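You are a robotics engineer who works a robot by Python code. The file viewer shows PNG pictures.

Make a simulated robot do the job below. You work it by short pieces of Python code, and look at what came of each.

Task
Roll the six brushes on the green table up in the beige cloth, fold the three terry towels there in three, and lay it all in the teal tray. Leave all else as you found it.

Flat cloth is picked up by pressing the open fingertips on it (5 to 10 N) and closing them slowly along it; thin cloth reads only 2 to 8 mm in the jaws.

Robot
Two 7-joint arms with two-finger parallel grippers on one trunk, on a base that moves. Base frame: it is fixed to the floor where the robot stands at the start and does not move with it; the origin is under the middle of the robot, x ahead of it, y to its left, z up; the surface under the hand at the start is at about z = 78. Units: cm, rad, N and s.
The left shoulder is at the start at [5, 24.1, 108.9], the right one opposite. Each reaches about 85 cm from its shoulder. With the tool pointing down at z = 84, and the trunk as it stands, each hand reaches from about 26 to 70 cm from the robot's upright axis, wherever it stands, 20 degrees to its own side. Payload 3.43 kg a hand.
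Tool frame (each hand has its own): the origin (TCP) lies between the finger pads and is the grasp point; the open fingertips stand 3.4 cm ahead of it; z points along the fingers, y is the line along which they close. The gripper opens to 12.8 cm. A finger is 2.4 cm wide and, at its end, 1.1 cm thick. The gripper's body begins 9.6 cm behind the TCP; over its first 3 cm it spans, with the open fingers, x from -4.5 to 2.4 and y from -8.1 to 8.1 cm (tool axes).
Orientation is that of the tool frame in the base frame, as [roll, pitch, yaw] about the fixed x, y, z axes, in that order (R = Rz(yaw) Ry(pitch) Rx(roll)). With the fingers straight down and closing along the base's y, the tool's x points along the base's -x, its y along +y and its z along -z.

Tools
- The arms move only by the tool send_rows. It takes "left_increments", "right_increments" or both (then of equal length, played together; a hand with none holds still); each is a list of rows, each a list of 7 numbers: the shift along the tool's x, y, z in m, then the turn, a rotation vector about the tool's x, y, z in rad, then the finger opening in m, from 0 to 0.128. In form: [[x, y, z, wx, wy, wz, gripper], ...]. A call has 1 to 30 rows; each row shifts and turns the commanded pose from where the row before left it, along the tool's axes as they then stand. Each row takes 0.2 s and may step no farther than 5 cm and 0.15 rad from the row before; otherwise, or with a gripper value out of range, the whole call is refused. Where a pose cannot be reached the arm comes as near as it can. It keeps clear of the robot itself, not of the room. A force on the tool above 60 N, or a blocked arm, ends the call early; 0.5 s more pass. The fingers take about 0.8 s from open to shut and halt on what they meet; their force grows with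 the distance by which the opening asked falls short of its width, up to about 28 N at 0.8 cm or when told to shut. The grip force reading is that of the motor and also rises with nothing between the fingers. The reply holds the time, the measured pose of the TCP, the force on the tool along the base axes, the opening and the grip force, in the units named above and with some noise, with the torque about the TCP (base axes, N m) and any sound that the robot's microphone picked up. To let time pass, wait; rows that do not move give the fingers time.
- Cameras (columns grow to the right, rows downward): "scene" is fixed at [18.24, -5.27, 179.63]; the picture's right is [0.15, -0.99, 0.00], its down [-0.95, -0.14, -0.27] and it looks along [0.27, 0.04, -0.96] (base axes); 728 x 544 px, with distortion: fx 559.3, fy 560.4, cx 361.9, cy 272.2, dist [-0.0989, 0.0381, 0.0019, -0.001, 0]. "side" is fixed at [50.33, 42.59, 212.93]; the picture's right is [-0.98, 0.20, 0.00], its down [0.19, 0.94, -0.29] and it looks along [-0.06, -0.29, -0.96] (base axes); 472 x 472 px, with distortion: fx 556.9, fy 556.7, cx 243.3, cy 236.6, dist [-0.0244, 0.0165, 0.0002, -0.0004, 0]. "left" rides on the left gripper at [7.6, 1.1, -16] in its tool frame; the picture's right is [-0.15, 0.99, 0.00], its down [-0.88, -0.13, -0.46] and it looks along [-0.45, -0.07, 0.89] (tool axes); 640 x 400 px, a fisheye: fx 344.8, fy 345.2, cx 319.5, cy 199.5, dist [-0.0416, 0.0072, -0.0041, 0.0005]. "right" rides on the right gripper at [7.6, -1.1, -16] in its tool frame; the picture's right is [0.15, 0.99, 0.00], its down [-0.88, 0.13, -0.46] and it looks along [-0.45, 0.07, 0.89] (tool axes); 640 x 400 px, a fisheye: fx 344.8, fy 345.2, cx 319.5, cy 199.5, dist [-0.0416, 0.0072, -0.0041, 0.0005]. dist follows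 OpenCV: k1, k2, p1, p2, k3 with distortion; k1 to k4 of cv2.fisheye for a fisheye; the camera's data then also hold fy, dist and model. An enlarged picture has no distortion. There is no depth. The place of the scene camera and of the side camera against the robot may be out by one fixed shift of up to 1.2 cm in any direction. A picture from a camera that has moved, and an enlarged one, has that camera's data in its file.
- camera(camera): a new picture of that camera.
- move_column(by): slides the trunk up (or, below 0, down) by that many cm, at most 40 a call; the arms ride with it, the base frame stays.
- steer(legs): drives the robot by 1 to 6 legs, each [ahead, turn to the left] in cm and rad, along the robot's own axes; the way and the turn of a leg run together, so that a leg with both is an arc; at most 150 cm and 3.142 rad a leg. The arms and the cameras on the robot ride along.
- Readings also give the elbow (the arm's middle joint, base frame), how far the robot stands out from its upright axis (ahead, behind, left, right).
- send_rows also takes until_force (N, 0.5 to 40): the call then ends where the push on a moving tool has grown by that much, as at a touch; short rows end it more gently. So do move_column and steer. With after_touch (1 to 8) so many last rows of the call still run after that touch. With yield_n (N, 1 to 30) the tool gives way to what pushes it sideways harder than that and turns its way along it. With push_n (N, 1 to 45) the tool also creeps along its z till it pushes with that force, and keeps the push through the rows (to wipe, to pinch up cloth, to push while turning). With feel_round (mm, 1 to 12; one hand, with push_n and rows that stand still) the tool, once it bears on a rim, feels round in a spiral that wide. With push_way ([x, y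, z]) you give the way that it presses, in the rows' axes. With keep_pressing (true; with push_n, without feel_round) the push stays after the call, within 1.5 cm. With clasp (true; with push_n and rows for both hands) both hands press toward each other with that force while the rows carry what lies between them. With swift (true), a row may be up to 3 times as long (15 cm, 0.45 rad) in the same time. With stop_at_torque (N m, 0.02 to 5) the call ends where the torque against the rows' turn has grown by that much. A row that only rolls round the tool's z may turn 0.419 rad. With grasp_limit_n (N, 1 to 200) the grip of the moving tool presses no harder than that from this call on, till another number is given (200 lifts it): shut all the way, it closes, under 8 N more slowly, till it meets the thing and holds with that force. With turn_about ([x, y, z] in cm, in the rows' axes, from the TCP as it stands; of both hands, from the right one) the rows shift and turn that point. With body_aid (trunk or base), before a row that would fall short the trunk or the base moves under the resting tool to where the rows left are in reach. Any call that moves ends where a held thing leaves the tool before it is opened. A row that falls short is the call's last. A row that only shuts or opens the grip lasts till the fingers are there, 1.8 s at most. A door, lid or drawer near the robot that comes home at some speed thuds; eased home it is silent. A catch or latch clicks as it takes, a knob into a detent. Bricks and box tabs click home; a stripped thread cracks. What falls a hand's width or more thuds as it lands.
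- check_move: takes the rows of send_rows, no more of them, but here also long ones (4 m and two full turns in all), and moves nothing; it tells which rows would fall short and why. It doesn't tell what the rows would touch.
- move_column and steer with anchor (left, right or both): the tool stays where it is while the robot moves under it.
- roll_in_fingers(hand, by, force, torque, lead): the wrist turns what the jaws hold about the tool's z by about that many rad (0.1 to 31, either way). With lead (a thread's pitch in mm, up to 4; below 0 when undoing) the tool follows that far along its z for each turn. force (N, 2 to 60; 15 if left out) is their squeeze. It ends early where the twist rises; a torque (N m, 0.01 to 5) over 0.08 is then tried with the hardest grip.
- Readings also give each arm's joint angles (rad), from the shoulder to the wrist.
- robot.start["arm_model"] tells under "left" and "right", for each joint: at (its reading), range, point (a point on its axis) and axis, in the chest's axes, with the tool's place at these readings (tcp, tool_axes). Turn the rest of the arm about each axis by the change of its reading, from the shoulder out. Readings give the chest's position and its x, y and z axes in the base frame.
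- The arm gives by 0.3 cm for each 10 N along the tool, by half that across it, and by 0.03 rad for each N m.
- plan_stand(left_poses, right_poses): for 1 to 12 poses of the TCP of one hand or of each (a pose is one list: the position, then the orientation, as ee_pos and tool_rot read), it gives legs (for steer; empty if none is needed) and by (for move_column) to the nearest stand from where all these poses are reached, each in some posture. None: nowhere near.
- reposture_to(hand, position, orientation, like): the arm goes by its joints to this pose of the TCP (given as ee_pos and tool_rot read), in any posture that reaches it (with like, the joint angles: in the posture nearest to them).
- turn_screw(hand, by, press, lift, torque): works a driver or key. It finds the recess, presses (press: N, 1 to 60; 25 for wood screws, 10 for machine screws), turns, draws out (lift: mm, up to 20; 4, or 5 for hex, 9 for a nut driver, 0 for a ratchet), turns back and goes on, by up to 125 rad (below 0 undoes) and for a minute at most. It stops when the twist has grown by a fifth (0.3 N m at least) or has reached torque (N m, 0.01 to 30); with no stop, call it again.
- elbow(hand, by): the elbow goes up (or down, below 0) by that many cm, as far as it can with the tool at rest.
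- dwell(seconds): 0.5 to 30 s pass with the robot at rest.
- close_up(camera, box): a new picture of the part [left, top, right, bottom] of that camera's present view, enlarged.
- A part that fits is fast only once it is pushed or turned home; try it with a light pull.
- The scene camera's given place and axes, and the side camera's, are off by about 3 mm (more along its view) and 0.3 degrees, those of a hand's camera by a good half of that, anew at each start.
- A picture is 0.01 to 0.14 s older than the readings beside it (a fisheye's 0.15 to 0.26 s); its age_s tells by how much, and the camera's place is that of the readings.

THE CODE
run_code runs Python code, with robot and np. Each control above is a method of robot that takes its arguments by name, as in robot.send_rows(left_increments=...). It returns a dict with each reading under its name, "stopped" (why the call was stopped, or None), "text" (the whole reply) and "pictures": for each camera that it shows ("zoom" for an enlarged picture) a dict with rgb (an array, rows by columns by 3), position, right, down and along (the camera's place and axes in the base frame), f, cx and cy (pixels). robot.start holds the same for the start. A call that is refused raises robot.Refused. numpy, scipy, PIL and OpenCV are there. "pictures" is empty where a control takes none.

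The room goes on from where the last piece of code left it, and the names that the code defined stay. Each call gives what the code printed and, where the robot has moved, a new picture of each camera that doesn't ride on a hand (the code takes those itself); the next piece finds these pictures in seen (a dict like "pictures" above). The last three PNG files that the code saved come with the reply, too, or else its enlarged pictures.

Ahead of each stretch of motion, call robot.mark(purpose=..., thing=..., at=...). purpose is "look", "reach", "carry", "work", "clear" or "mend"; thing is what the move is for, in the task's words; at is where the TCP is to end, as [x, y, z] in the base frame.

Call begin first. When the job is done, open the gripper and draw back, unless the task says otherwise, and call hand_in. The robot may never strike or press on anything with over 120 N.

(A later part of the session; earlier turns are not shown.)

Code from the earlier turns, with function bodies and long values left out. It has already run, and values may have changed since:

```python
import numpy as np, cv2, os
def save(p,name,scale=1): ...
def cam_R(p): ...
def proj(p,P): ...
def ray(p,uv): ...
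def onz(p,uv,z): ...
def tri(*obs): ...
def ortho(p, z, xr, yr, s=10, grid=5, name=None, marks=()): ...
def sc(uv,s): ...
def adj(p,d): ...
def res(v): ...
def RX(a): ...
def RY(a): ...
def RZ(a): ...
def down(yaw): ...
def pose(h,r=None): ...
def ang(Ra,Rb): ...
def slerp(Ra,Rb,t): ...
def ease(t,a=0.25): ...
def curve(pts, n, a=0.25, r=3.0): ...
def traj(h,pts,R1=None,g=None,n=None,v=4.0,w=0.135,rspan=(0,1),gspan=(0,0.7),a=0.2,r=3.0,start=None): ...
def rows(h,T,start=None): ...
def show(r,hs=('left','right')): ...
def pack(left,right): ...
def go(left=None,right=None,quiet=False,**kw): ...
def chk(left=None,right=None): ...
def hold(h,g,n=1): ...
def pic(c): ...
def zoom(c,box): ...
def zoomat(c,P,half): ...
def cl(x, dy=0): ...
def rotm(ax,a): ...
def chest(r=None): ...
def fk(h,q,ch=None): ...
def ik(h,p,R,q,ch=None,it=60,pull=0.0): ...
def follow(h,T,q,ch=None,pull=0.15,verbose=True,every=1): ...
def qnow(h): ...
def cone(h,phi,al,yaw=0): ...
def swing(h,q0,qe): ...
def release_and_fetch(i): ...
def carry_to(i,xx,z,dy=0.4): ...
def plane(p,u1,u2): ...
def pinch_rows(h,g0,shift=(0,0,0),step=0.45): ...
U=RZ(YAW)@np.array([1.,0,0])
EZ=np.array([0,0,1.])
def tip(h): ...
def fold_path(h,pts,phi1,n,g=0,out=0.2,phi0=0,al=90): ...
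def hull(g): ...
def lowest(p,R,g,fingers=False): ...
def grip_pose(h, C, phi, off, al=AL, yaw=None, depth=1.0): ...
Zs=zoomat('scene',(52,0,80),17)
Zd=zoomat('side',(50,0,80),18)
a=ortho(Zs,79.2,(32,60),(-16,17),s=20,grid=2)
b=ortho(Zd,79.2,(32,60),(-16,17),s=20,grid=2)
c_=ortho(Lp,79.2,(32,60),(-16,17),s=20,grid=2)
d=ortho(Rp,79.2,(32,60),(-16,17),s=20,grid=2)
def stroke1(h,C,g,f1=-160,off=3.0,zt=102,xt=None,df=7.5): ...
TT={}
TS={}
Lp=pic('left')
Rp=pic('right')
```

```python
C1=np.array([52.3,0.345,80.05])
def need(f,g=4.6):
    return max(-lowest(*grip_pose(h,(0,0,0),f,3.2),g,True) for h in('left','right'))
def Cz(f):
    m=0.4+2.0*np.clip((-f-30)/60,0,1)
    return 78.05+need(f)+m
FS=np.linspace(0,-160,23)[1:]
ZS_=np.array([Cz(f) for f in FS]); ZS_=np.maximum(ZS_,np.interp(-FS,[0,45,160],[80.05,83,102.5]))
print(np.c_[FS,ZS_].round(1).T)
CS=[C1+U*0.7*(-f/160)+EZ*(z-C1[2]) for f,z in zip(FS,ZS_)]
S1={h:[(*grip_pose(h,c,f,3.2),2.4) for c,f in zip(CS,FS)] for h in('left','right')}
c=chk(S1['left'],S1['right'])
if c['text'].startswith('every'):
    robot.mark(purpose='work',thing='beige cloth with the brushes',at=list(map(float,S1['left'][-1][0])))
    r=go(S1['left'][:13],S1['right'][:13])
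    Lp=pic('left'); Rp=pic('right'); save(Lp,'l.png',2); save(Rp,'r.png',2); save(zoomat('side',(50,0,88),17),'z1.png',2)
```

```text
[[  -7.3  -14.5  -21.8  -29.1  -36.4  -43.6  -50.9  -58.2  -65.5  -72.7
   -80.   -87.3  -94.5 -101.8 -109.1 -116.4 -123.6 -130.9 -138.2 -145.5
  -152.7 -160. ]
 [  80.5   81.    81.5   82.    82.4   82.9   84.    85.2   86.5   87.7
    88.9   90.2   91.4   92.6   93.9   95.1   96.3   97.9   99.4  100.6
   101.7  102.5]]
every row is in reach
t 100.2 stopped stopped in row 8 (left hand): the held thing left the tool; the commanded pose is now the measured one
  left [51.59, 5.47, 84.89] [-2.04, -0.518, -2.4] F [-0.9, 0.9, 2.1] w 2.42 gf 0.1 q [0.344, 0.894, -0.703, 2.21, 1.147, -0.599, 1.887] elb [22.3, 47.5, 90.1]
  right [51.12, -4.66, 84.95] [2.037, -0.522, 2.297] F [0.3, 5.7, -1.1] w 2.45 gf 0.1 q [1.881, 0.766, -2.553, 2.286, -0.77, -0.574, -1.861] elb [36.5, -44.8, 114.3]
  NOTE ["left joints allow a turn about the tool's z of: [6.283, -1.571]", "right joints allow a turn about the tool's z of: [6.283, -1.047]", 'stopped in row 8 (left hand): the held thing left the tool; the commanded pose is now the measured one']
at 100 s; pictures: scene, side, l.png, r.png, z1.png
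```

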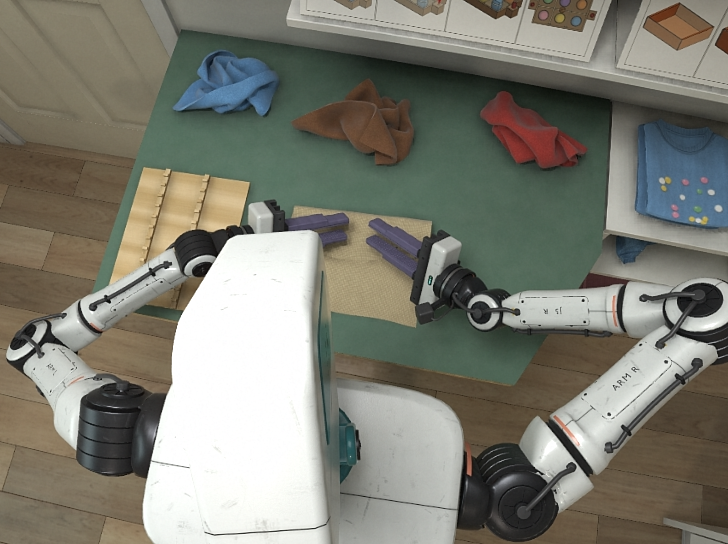

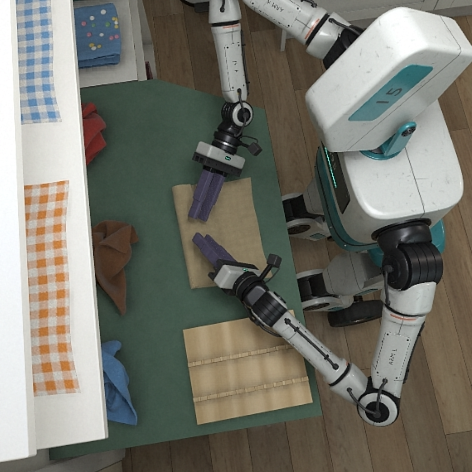

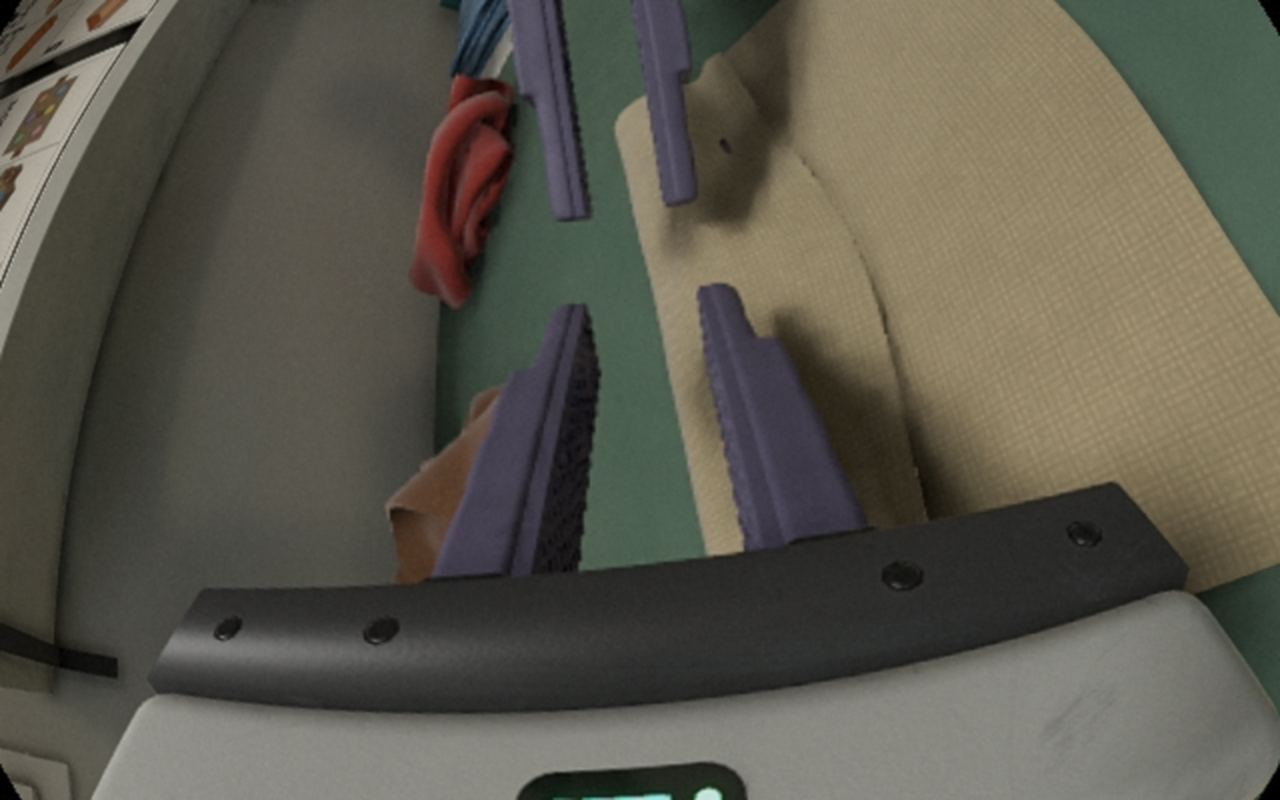

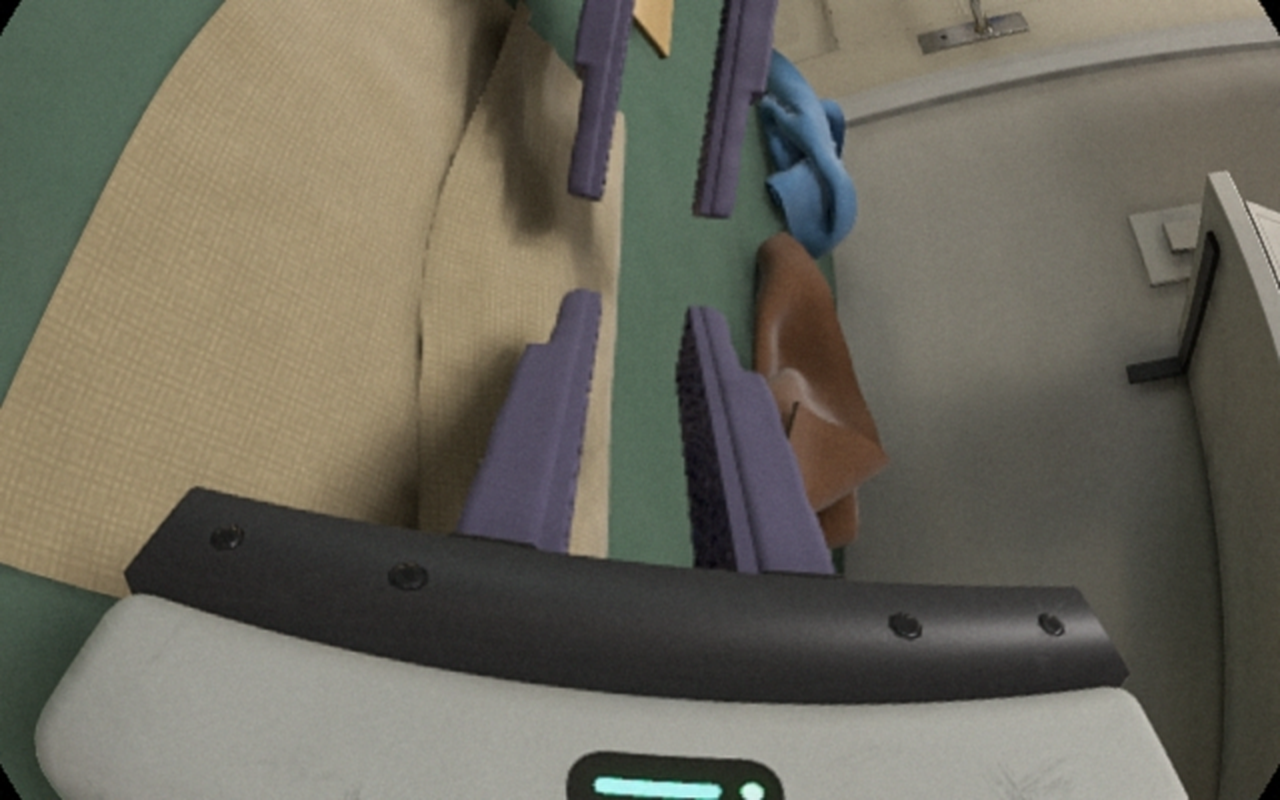

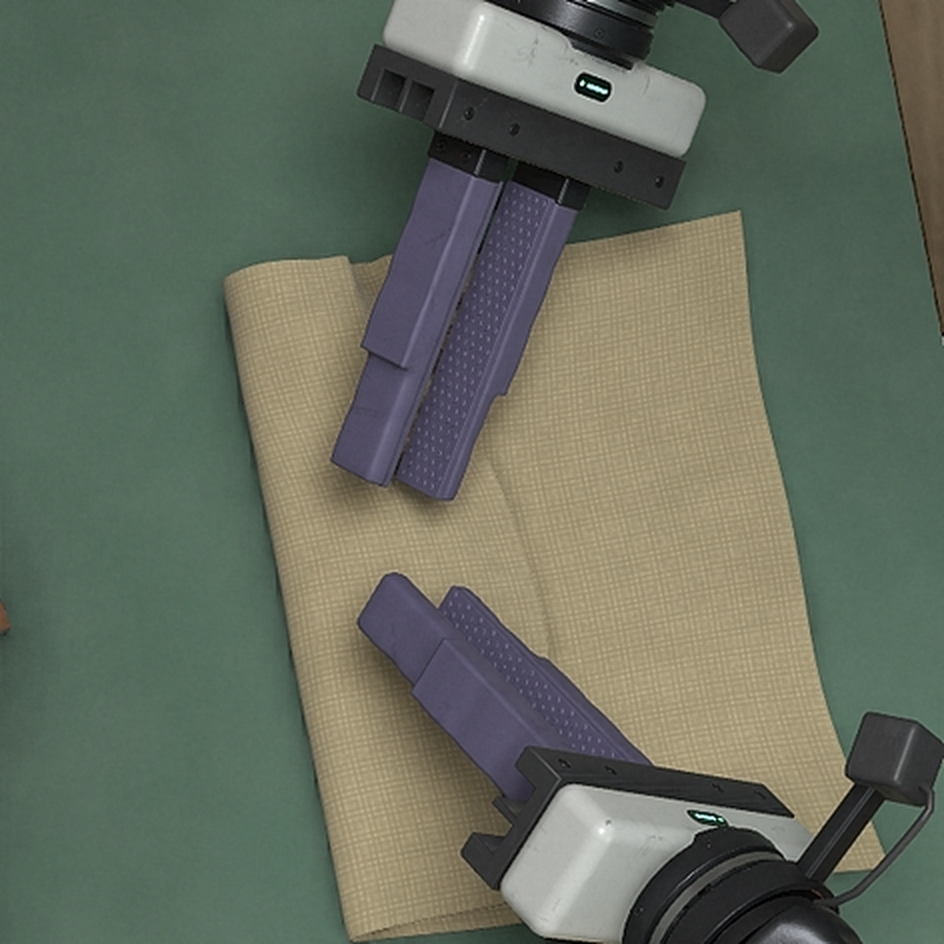

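```python
Zs=zoomat('scene',(53,0,80),17); Zd=zoomat('side',(51,0,80),18)
a=ortho(Zs,79.2,(36,64),(-16,17),s=20,grid=2); b=ortho(Zd,79.2,(36,64),(-16,17),s=20,grid=2)
save(np.hstack([a,b]),'o1.png')
save(zoom('left',[280,0,500,220]),'z1.png',1.5); save(zoom('right',[160,0,380,220]),'z2.png',1.5)
```

```text
at 100 s; pictures: o1.png, z1.png, z2.png
```

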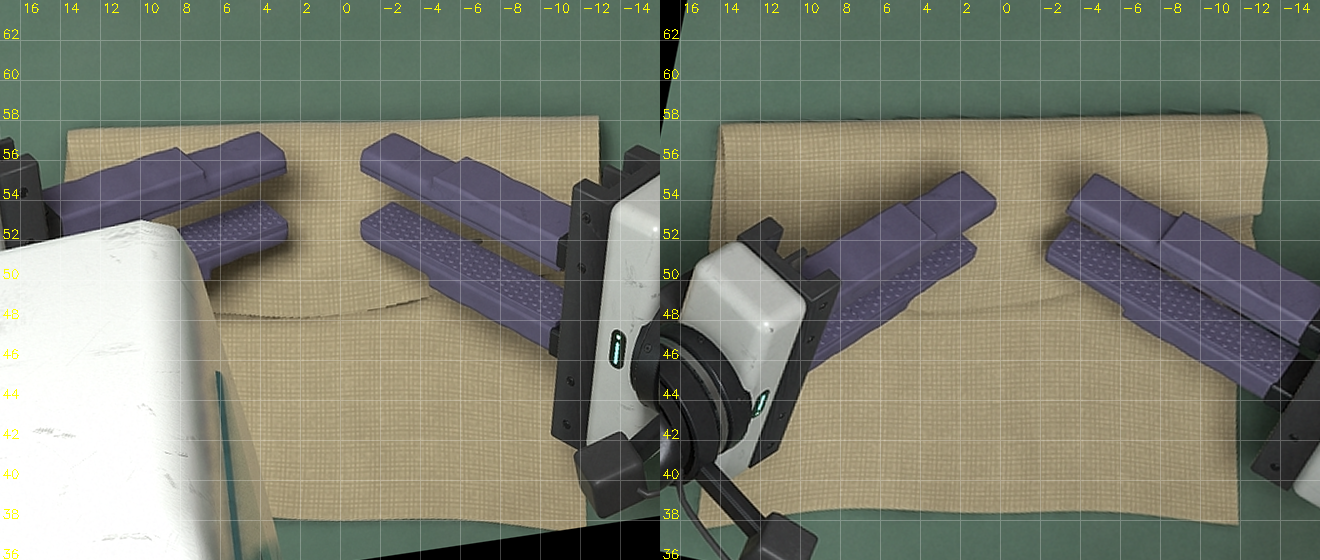

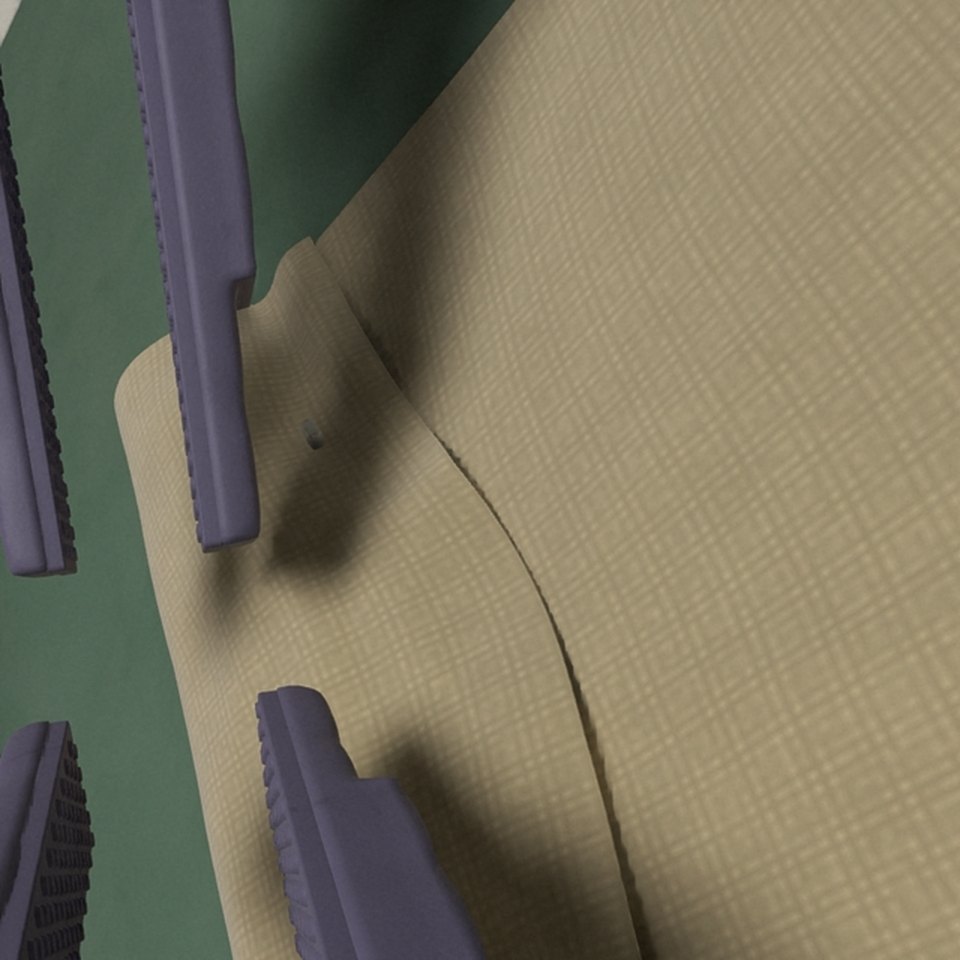

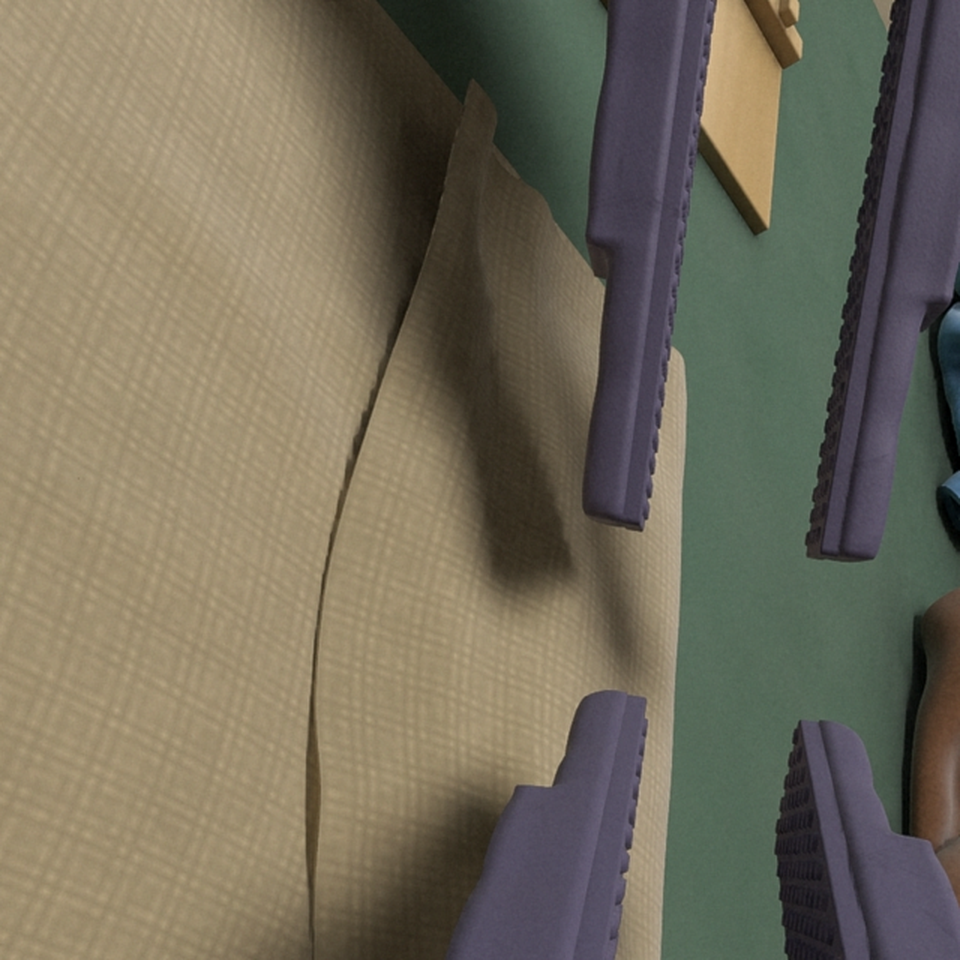

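```python
YAW=1.0; U=RZ(YAW)@np.array([1.,0,0]); V=RZ(YAW)@np.array([0,1.,0])
def gp(h,x,z=79.85): return grip_pose(h,(x,0.6,z),0,3.8,al=60,depth=0.8)
TT={}
for h in('left','right'):
    p,R=gp(h,54.3); print(h,p.round(2),'lowest',round(lowest(p,R,9,True),2))
    TT[h]=traj(h,[p+[0,0,6],p],R,9.2,rspan=(0,0.62),gspan=(0.15,0.55),r=2.5)
    follow(h,TT[h],qnow(h),every=4)
c=chk(TT['left'],TT['right'])
```

```text
left [54.21  5.7  82.1 ] lowest 78.56
0 [51.7  5.5 85. ] [ 0.32  0.86 -0.66  2.21  1.14 -0.66  1.89] err 0.00 0.000 margin 0.30 elb [22. 47. 89.] wr [41. 24. 95.]
4 [53.1  5.6 86.8] [ 0.57  0.64 -0.58  2.14  1.15 -1.3   2.29] err 0.00 0.000 margin 0.37 elb [29. 42. 88.] wr [ 46.  21. 103.]
8 [54.2  5.7 85.2] [ 1.    0.59 -0.93  1.82  1.43 -1.49  2.62] err 0.00 0.000 margin 0.38 elb [37. 40. 95.] wr [ 54.  17. 106.]
12 [54.2  5.7 82.6] [ 1.07  0.66 -1.11  1.8   1.48 -1.33  2.6 ] err 0.00 0.000 margin 0.40 elb [37. 42. 97.] wr [ 54.  17. 103.]
14 [54.2  5.7 82.1] [ 1.09  0.66 -1.15  1.8   1.49 -1.3   2.6 ] err 0.00 0.000 margin 0.40 elb [37. 42. 98.] wr [ 54.  17. 103.]
right [54.39 -4.5  82.1 ] lowest 78.56
0 [51.2 -4.7 85. ] [ 1.72  0.9  -2.33  2.29 -0.53 -0.44 -2.18] err 0.00 0.000 margin 0.23 elb [ 34. -48. 110.] wr [ 39. -23.  95.]
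4 [53.  -4.6 86.7] [ 2.21  0.58 -2.56  2.17  0.14 -0.1  -2.1 ] err 0.00 0.000 margin 0.00 elb [ 36. -40. 123.] wr [ 45. -20. 103.]
8 [54.4 -4.5 85.4] [ 1.65  0.67 -1.77  1.78 -1.25  0.96 -0.6 ] err 0.00 0.000 margin 0.73 elb [ 39. -42. 110.] wr [ 55. -16. 106.]
12 [54.4 -4.5 82.6] [ 1.4   0.68 -1.54  1.77 -1.44  1.07 -0.57] err 0.00 0.000 margin 0.75 elb [ 39. -42. 105.] wr [ 55. -16. 103.]
14 [54.4 -4.5 82.1] [ 1.36  0.67 -1.49  1.76 -1.47  1.09 -0.57] err 0.00 0.000 margin 0.75 elb [ 39. -42. 104.] wr [ 55. -16. 103.]
right hand would fall short: row 6, 7, 8, 9 (row 6: joint 3 at its end (1 is at the shoulder); short by 0.6 cm and 0.105 rad; another posture of the arm reaches the last pose; with body_aid the robot looks for a place from which the rows are in reach)
at 100 s; pictures: scene, side
```

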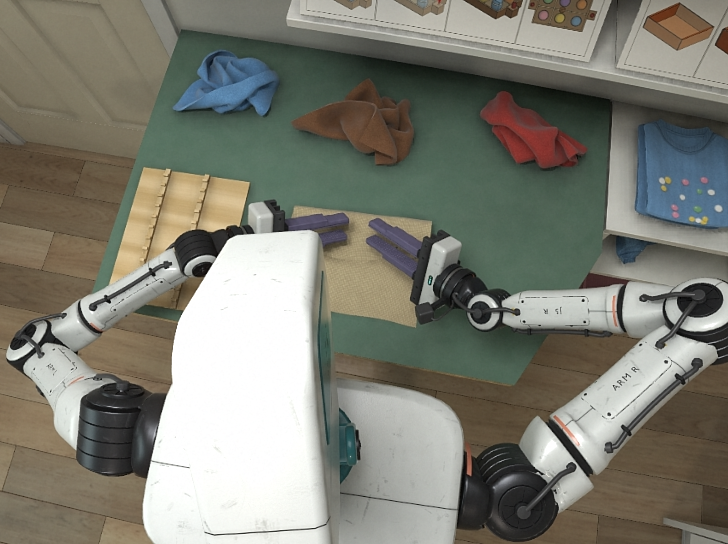

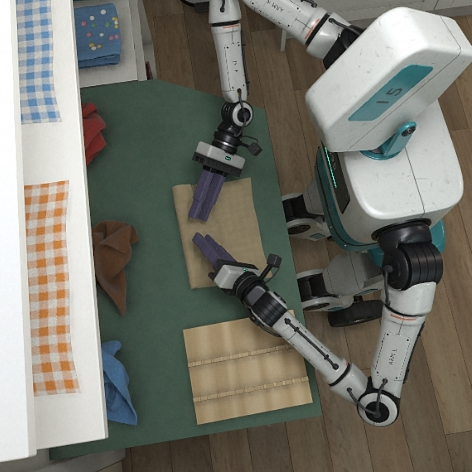

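```python
def sm(t): t=np.clip(t,0,1); return t*t*(3-2*t)
TT={}
for h in('left','right'):
    p,R=gp(h,54.3); p0,R0=pose(h); n=18
    P,u,_=curve([p0,p0+[1.5,0,3],p+[0,0,5.5],p],n,0.2,2.5); T=[]
    Rerr=cone(h,-55,38,-2.9).T@R0
    for k,q in enumerate(P):
        t=(k+1)/n; f=-55*(1-np.clip(t/0.5,0,1)); al=38+22*sm((t-0.3)/0.45); yw=-2.9+3.9*sm(t/0.7)
        T.append((q,cone(h,f,al,yw)@slerp(Rerr,np.eye(3),min(1,t*3)),2.4+6.8*sm((t-0.15)/0.4)))
    TT[h]=T; print(h,np.round([lowest(*t,True) for t in T],1))
c=chk(TT['left'],TT['right'])
if c['text'].startswith('every'):
    robot.mark(purpose='mend',thing='beige cloth with the brushes',at=list(map(float,TT['left'][-1][0])))
    r=go(TT['left'],TT['right'],grasp_limit_n=12)
    Lp=pic('left'); Rp=pic('right'); save(Lp,'l.png',2); save(Rp,'r.png',2)
```

```text
left [80.9 81.4 81.8 82.3 82.7 83.2 83.7 83.7 83.5 82.8 82.1 81.3 80.7 80.
 79.4 78.9 78.6 78.6]
right [80.9 81.5 81.9 82.4 82.9 83.4 83.8 83.9 83.7 83.  82.2 81.5 80.8 80.1
 79.4 78.9 78.7 78.6]
every row is in reach
t 104.2 stopped None
  left [54.22, 5.71, 82.02] [3.138, -0.527, -1.55] F [-1.3, 0.8, 1.1] w 9.24 gf 0.1 q [0.939, 0.595, -0.944, 1.798, 1.389, -1.443, 2.58] elb [36.1, 40.1, 94.01]
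  right [54.37, -4.48, 82.1] [-3.14, -0.522, 1.583] F [-1.2, 1.6, 0.3] w 9.17 gf 0.1 q [2.023, 0.445, -2.391, 1.766, -0.67, 0.545, -0.967] elb [40.3, -36.2, 119.9]
  NOTE ["left joints allow a turn about the tool's z of: [5.585, -0.349]", "right joints allow a turn about the tool's z of: [4.189, -2.269]"]
at 104 s; pictures: scene, side, l.png, r.png
```

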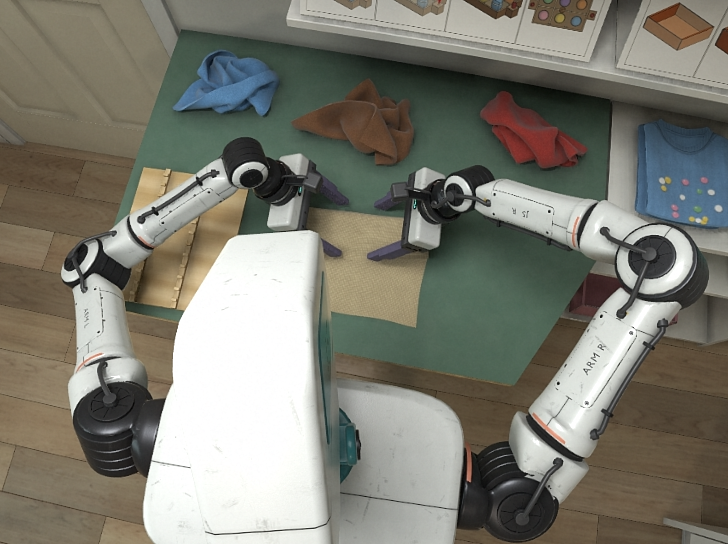

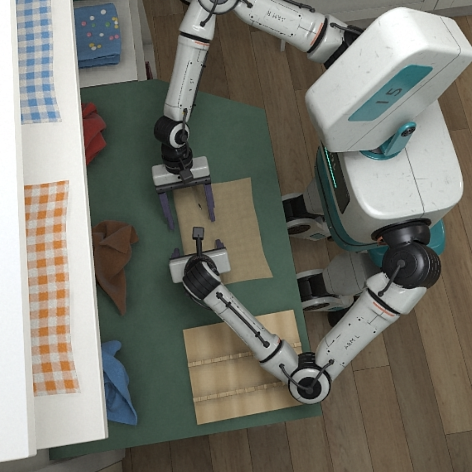

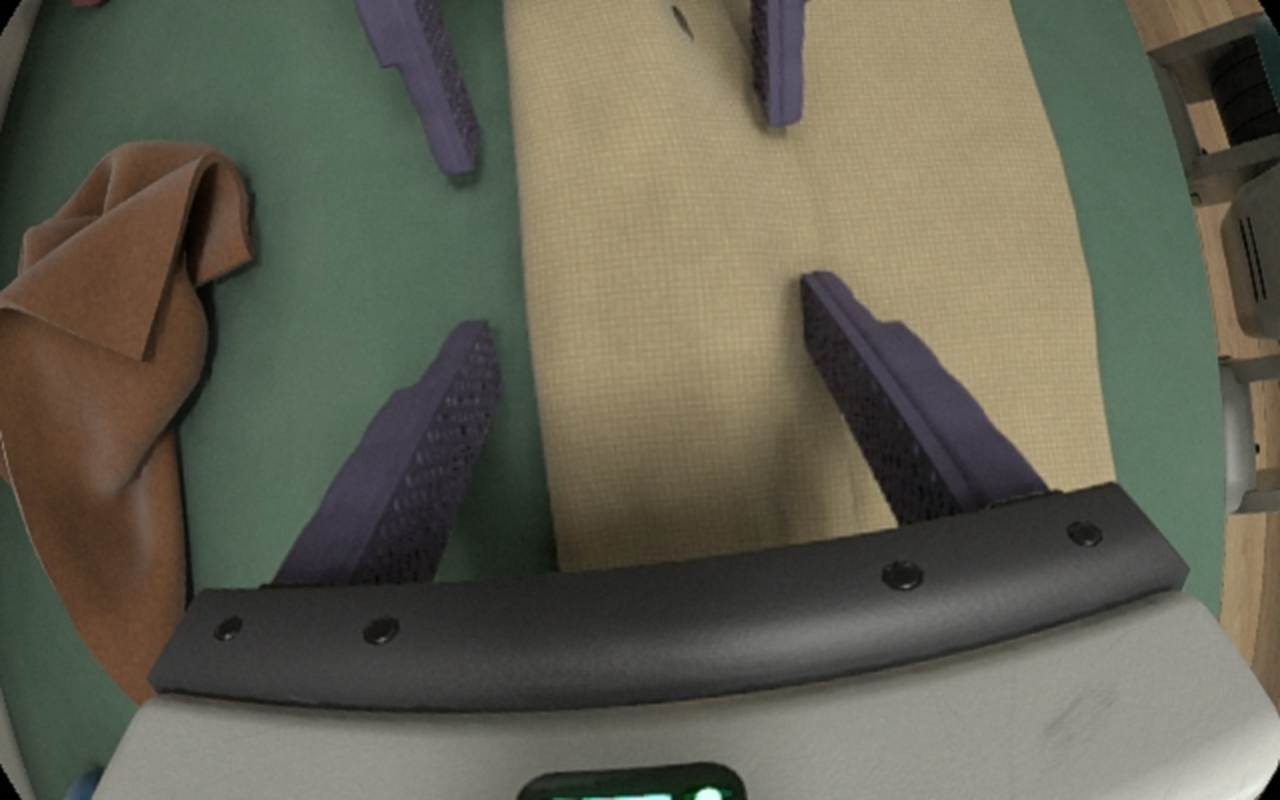

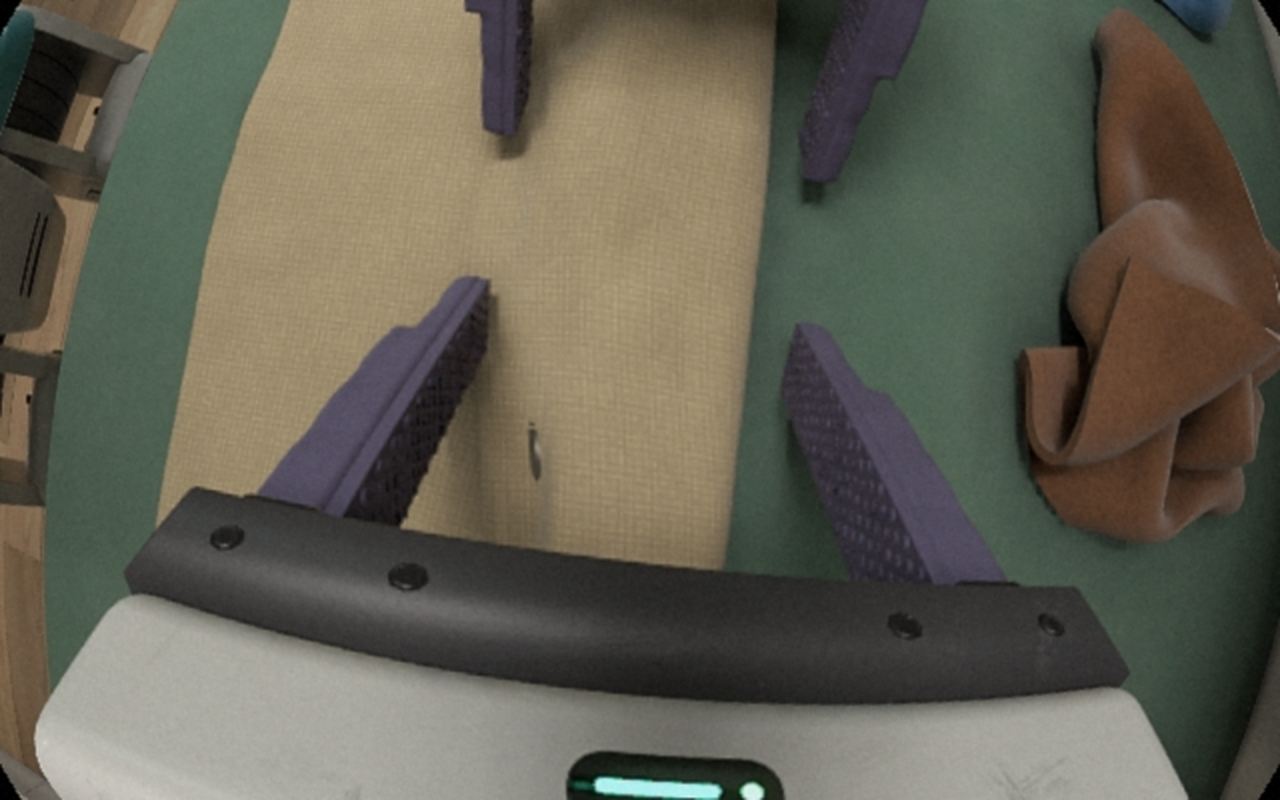

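```python
for h in('left','right'):
    TS[h]=[(*gp(h,54.3+1.6*t),9.2-6.0*t) for t in np.linspace(0,1,14)[1:]]
    TS[h]+=[TS[h][-1]]*2
robot.mark(purpose='work',thing='beige cloth with the brushes',at=list(map(float,TS['left'][-1][0])))
r=go(TS['left'],TS['right'],grasp_limit_n=14)
Lp=pic('left'); Rp=pic('right'); save(Lp,'l.png',2); save(Rp,'r.png',2); save(zoomat('scene',(54,0,80),15),'z1.png',1.5)
```

```text
t 107.2 stopped None
  left [55.72, 5.76, 82.26] [3.142, -0.518, -1.555] F [-2.6, 1.2, 3.5] w 4.51 gf 12.3 q [0.963, 0.567, -0.946, 1.731, 1.391, -1.454, 2.543] elb [36.8, 39.4, 94.4]
  right [55.86, -4.44, 82.24] [3.14, -0.524, 1.592] F [-2.5, 2.4, 0.8] w 5.71 gf 15.3 q [1.927, 0.49, -2.267, 1.696, -0.808, 0.639, -0.904] elb [40.7, -37.4, 117.5]
  NOTE ["left joints allow a turn about the tool's z of: [5.411, -0.698]", "right joints allow a turn about the tool's z of: [4.189, -2.269]"]
at 107 s; pictures: scene, side, l.png, r.png, z1.png
```

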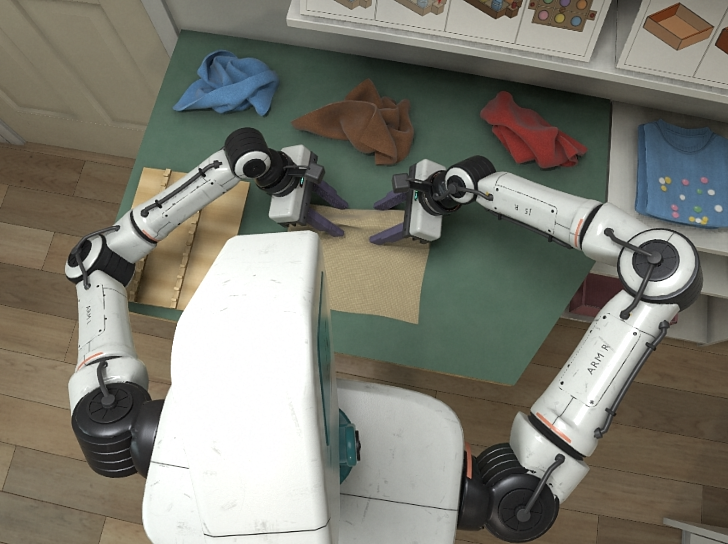

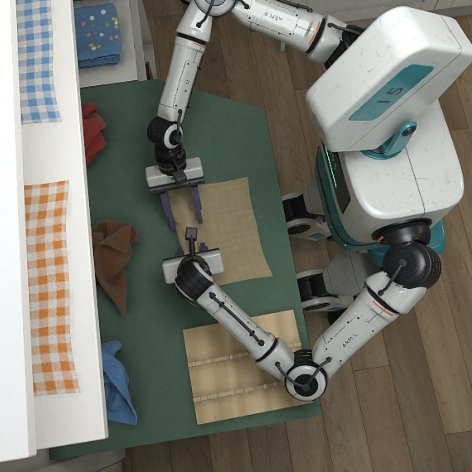

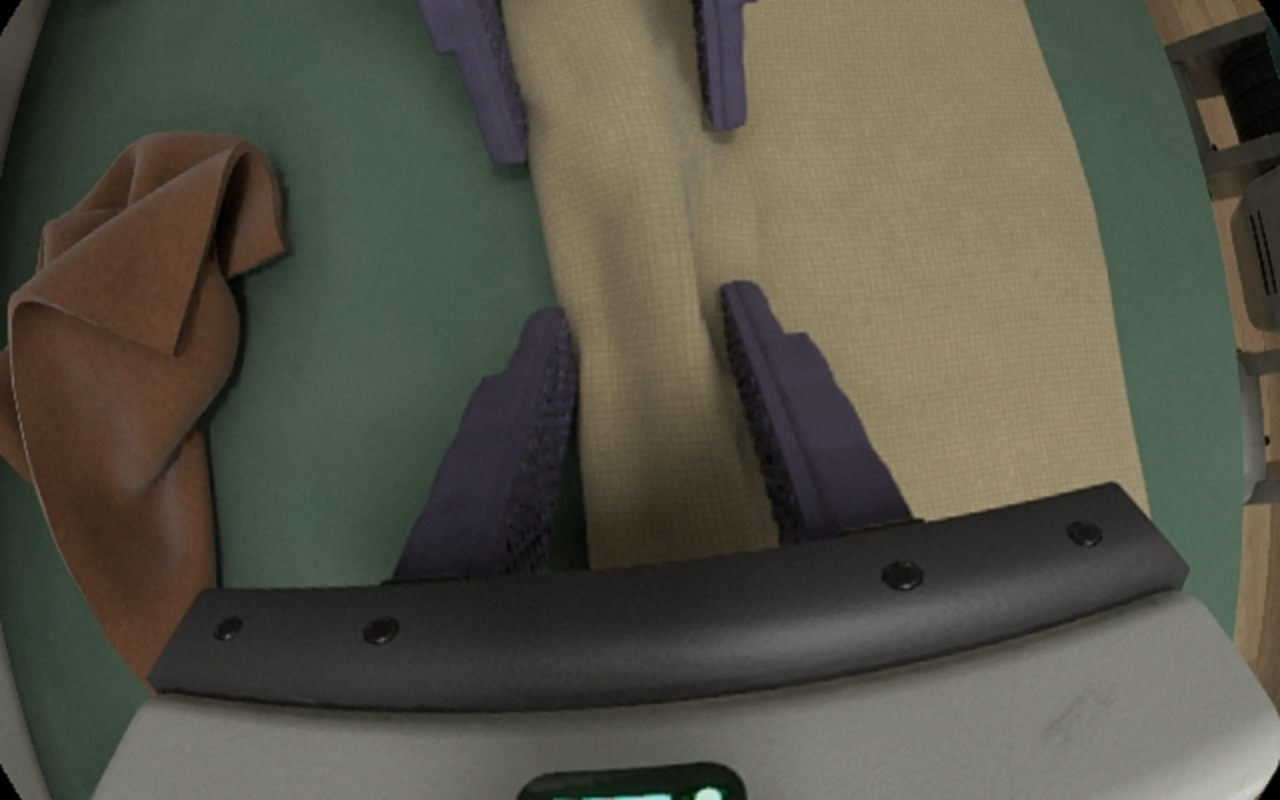

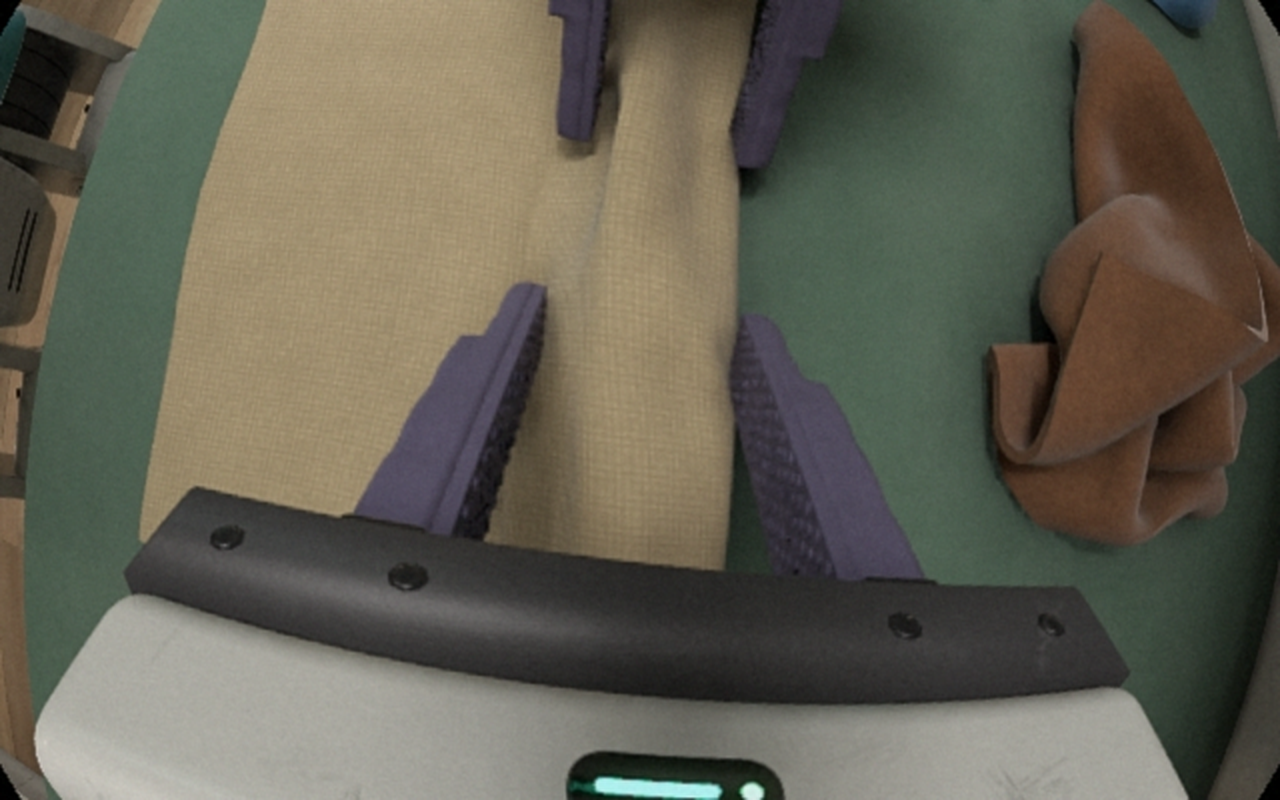

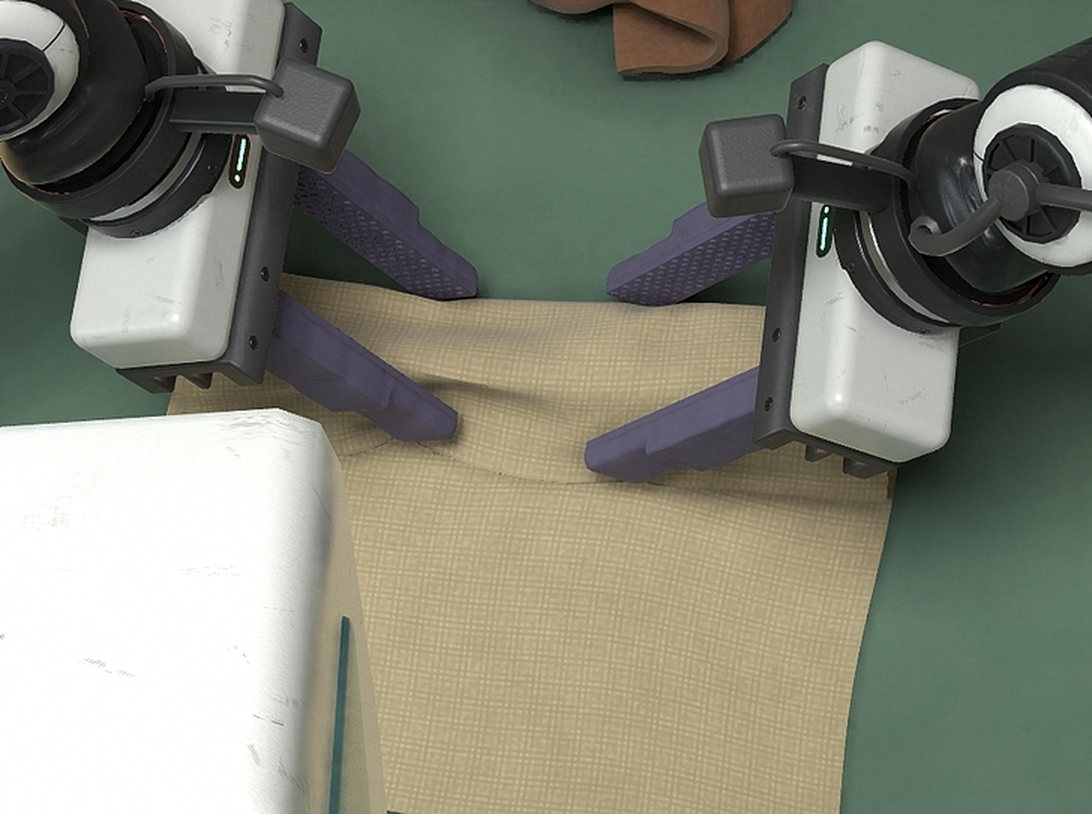

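```python
def rock(h,x,f,piv,z=79.85):
    p,R=gp(h,x,z); c=np.array([x+piv,0.6,78.8]); Rr=RZ(YAW)@RY(f)@RZ(-YAW)
    return c+Rr@(p-c),Rr@R
for h in('left','right'):
    TS[h]=[(*rock(h,55.9,f,3.2),3.0) for f in (3,6,9,11,11,8,5,2,0,0,0)]
c=chk(TS['left'],TS['right'])
if c['text'].startswith('every'):
    r=go(TS['left'],TS['right'])
    Lp=pic('left'); Rp=pic('right'); save(Lp,'l.png',2); save(Rp,'r.png',2); save(zoomat('scene',(54,0,80),15),'z1.png',1.5)
```

```text
every row is in reach
t 109.1 stopped stopped in row 6 (right hand): the held thing left the tool; the commanded pose is now the measured one
  left [56.48, 5.65, 82.48] [2.951, -0.518, -1.463] F [0.0, 1.0, 1.7] w 2.8 gf 0.1 q [1.012, 0.492, -0.935, 1.539, 1.511, -1.553, 2.505] elb [38.4, 37.4, 95.0]
  right [56.65, -4.48, 82.51] [-2.953, -0.513, 1.497] F [-1.4, 0.8, 2.4] w 2.97 gf 0.9 q [1.838, 0.456, -2.18, 1.501, -0.681, 0.878, -0.976] elb [41.8, -36.3, 115.3]
  NOTE ["left joints allow a turn about the tool's z of: [5.411, -0.524]", "right joints allow a turn about the tool's z of: [4.363, -2.269]", 'stopped in row 6 (right hand): the held thing left the tool; the commanded pose is now the measured one']
at 109 s; pictures: scene, side, l.png, r.png, z1.png
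```

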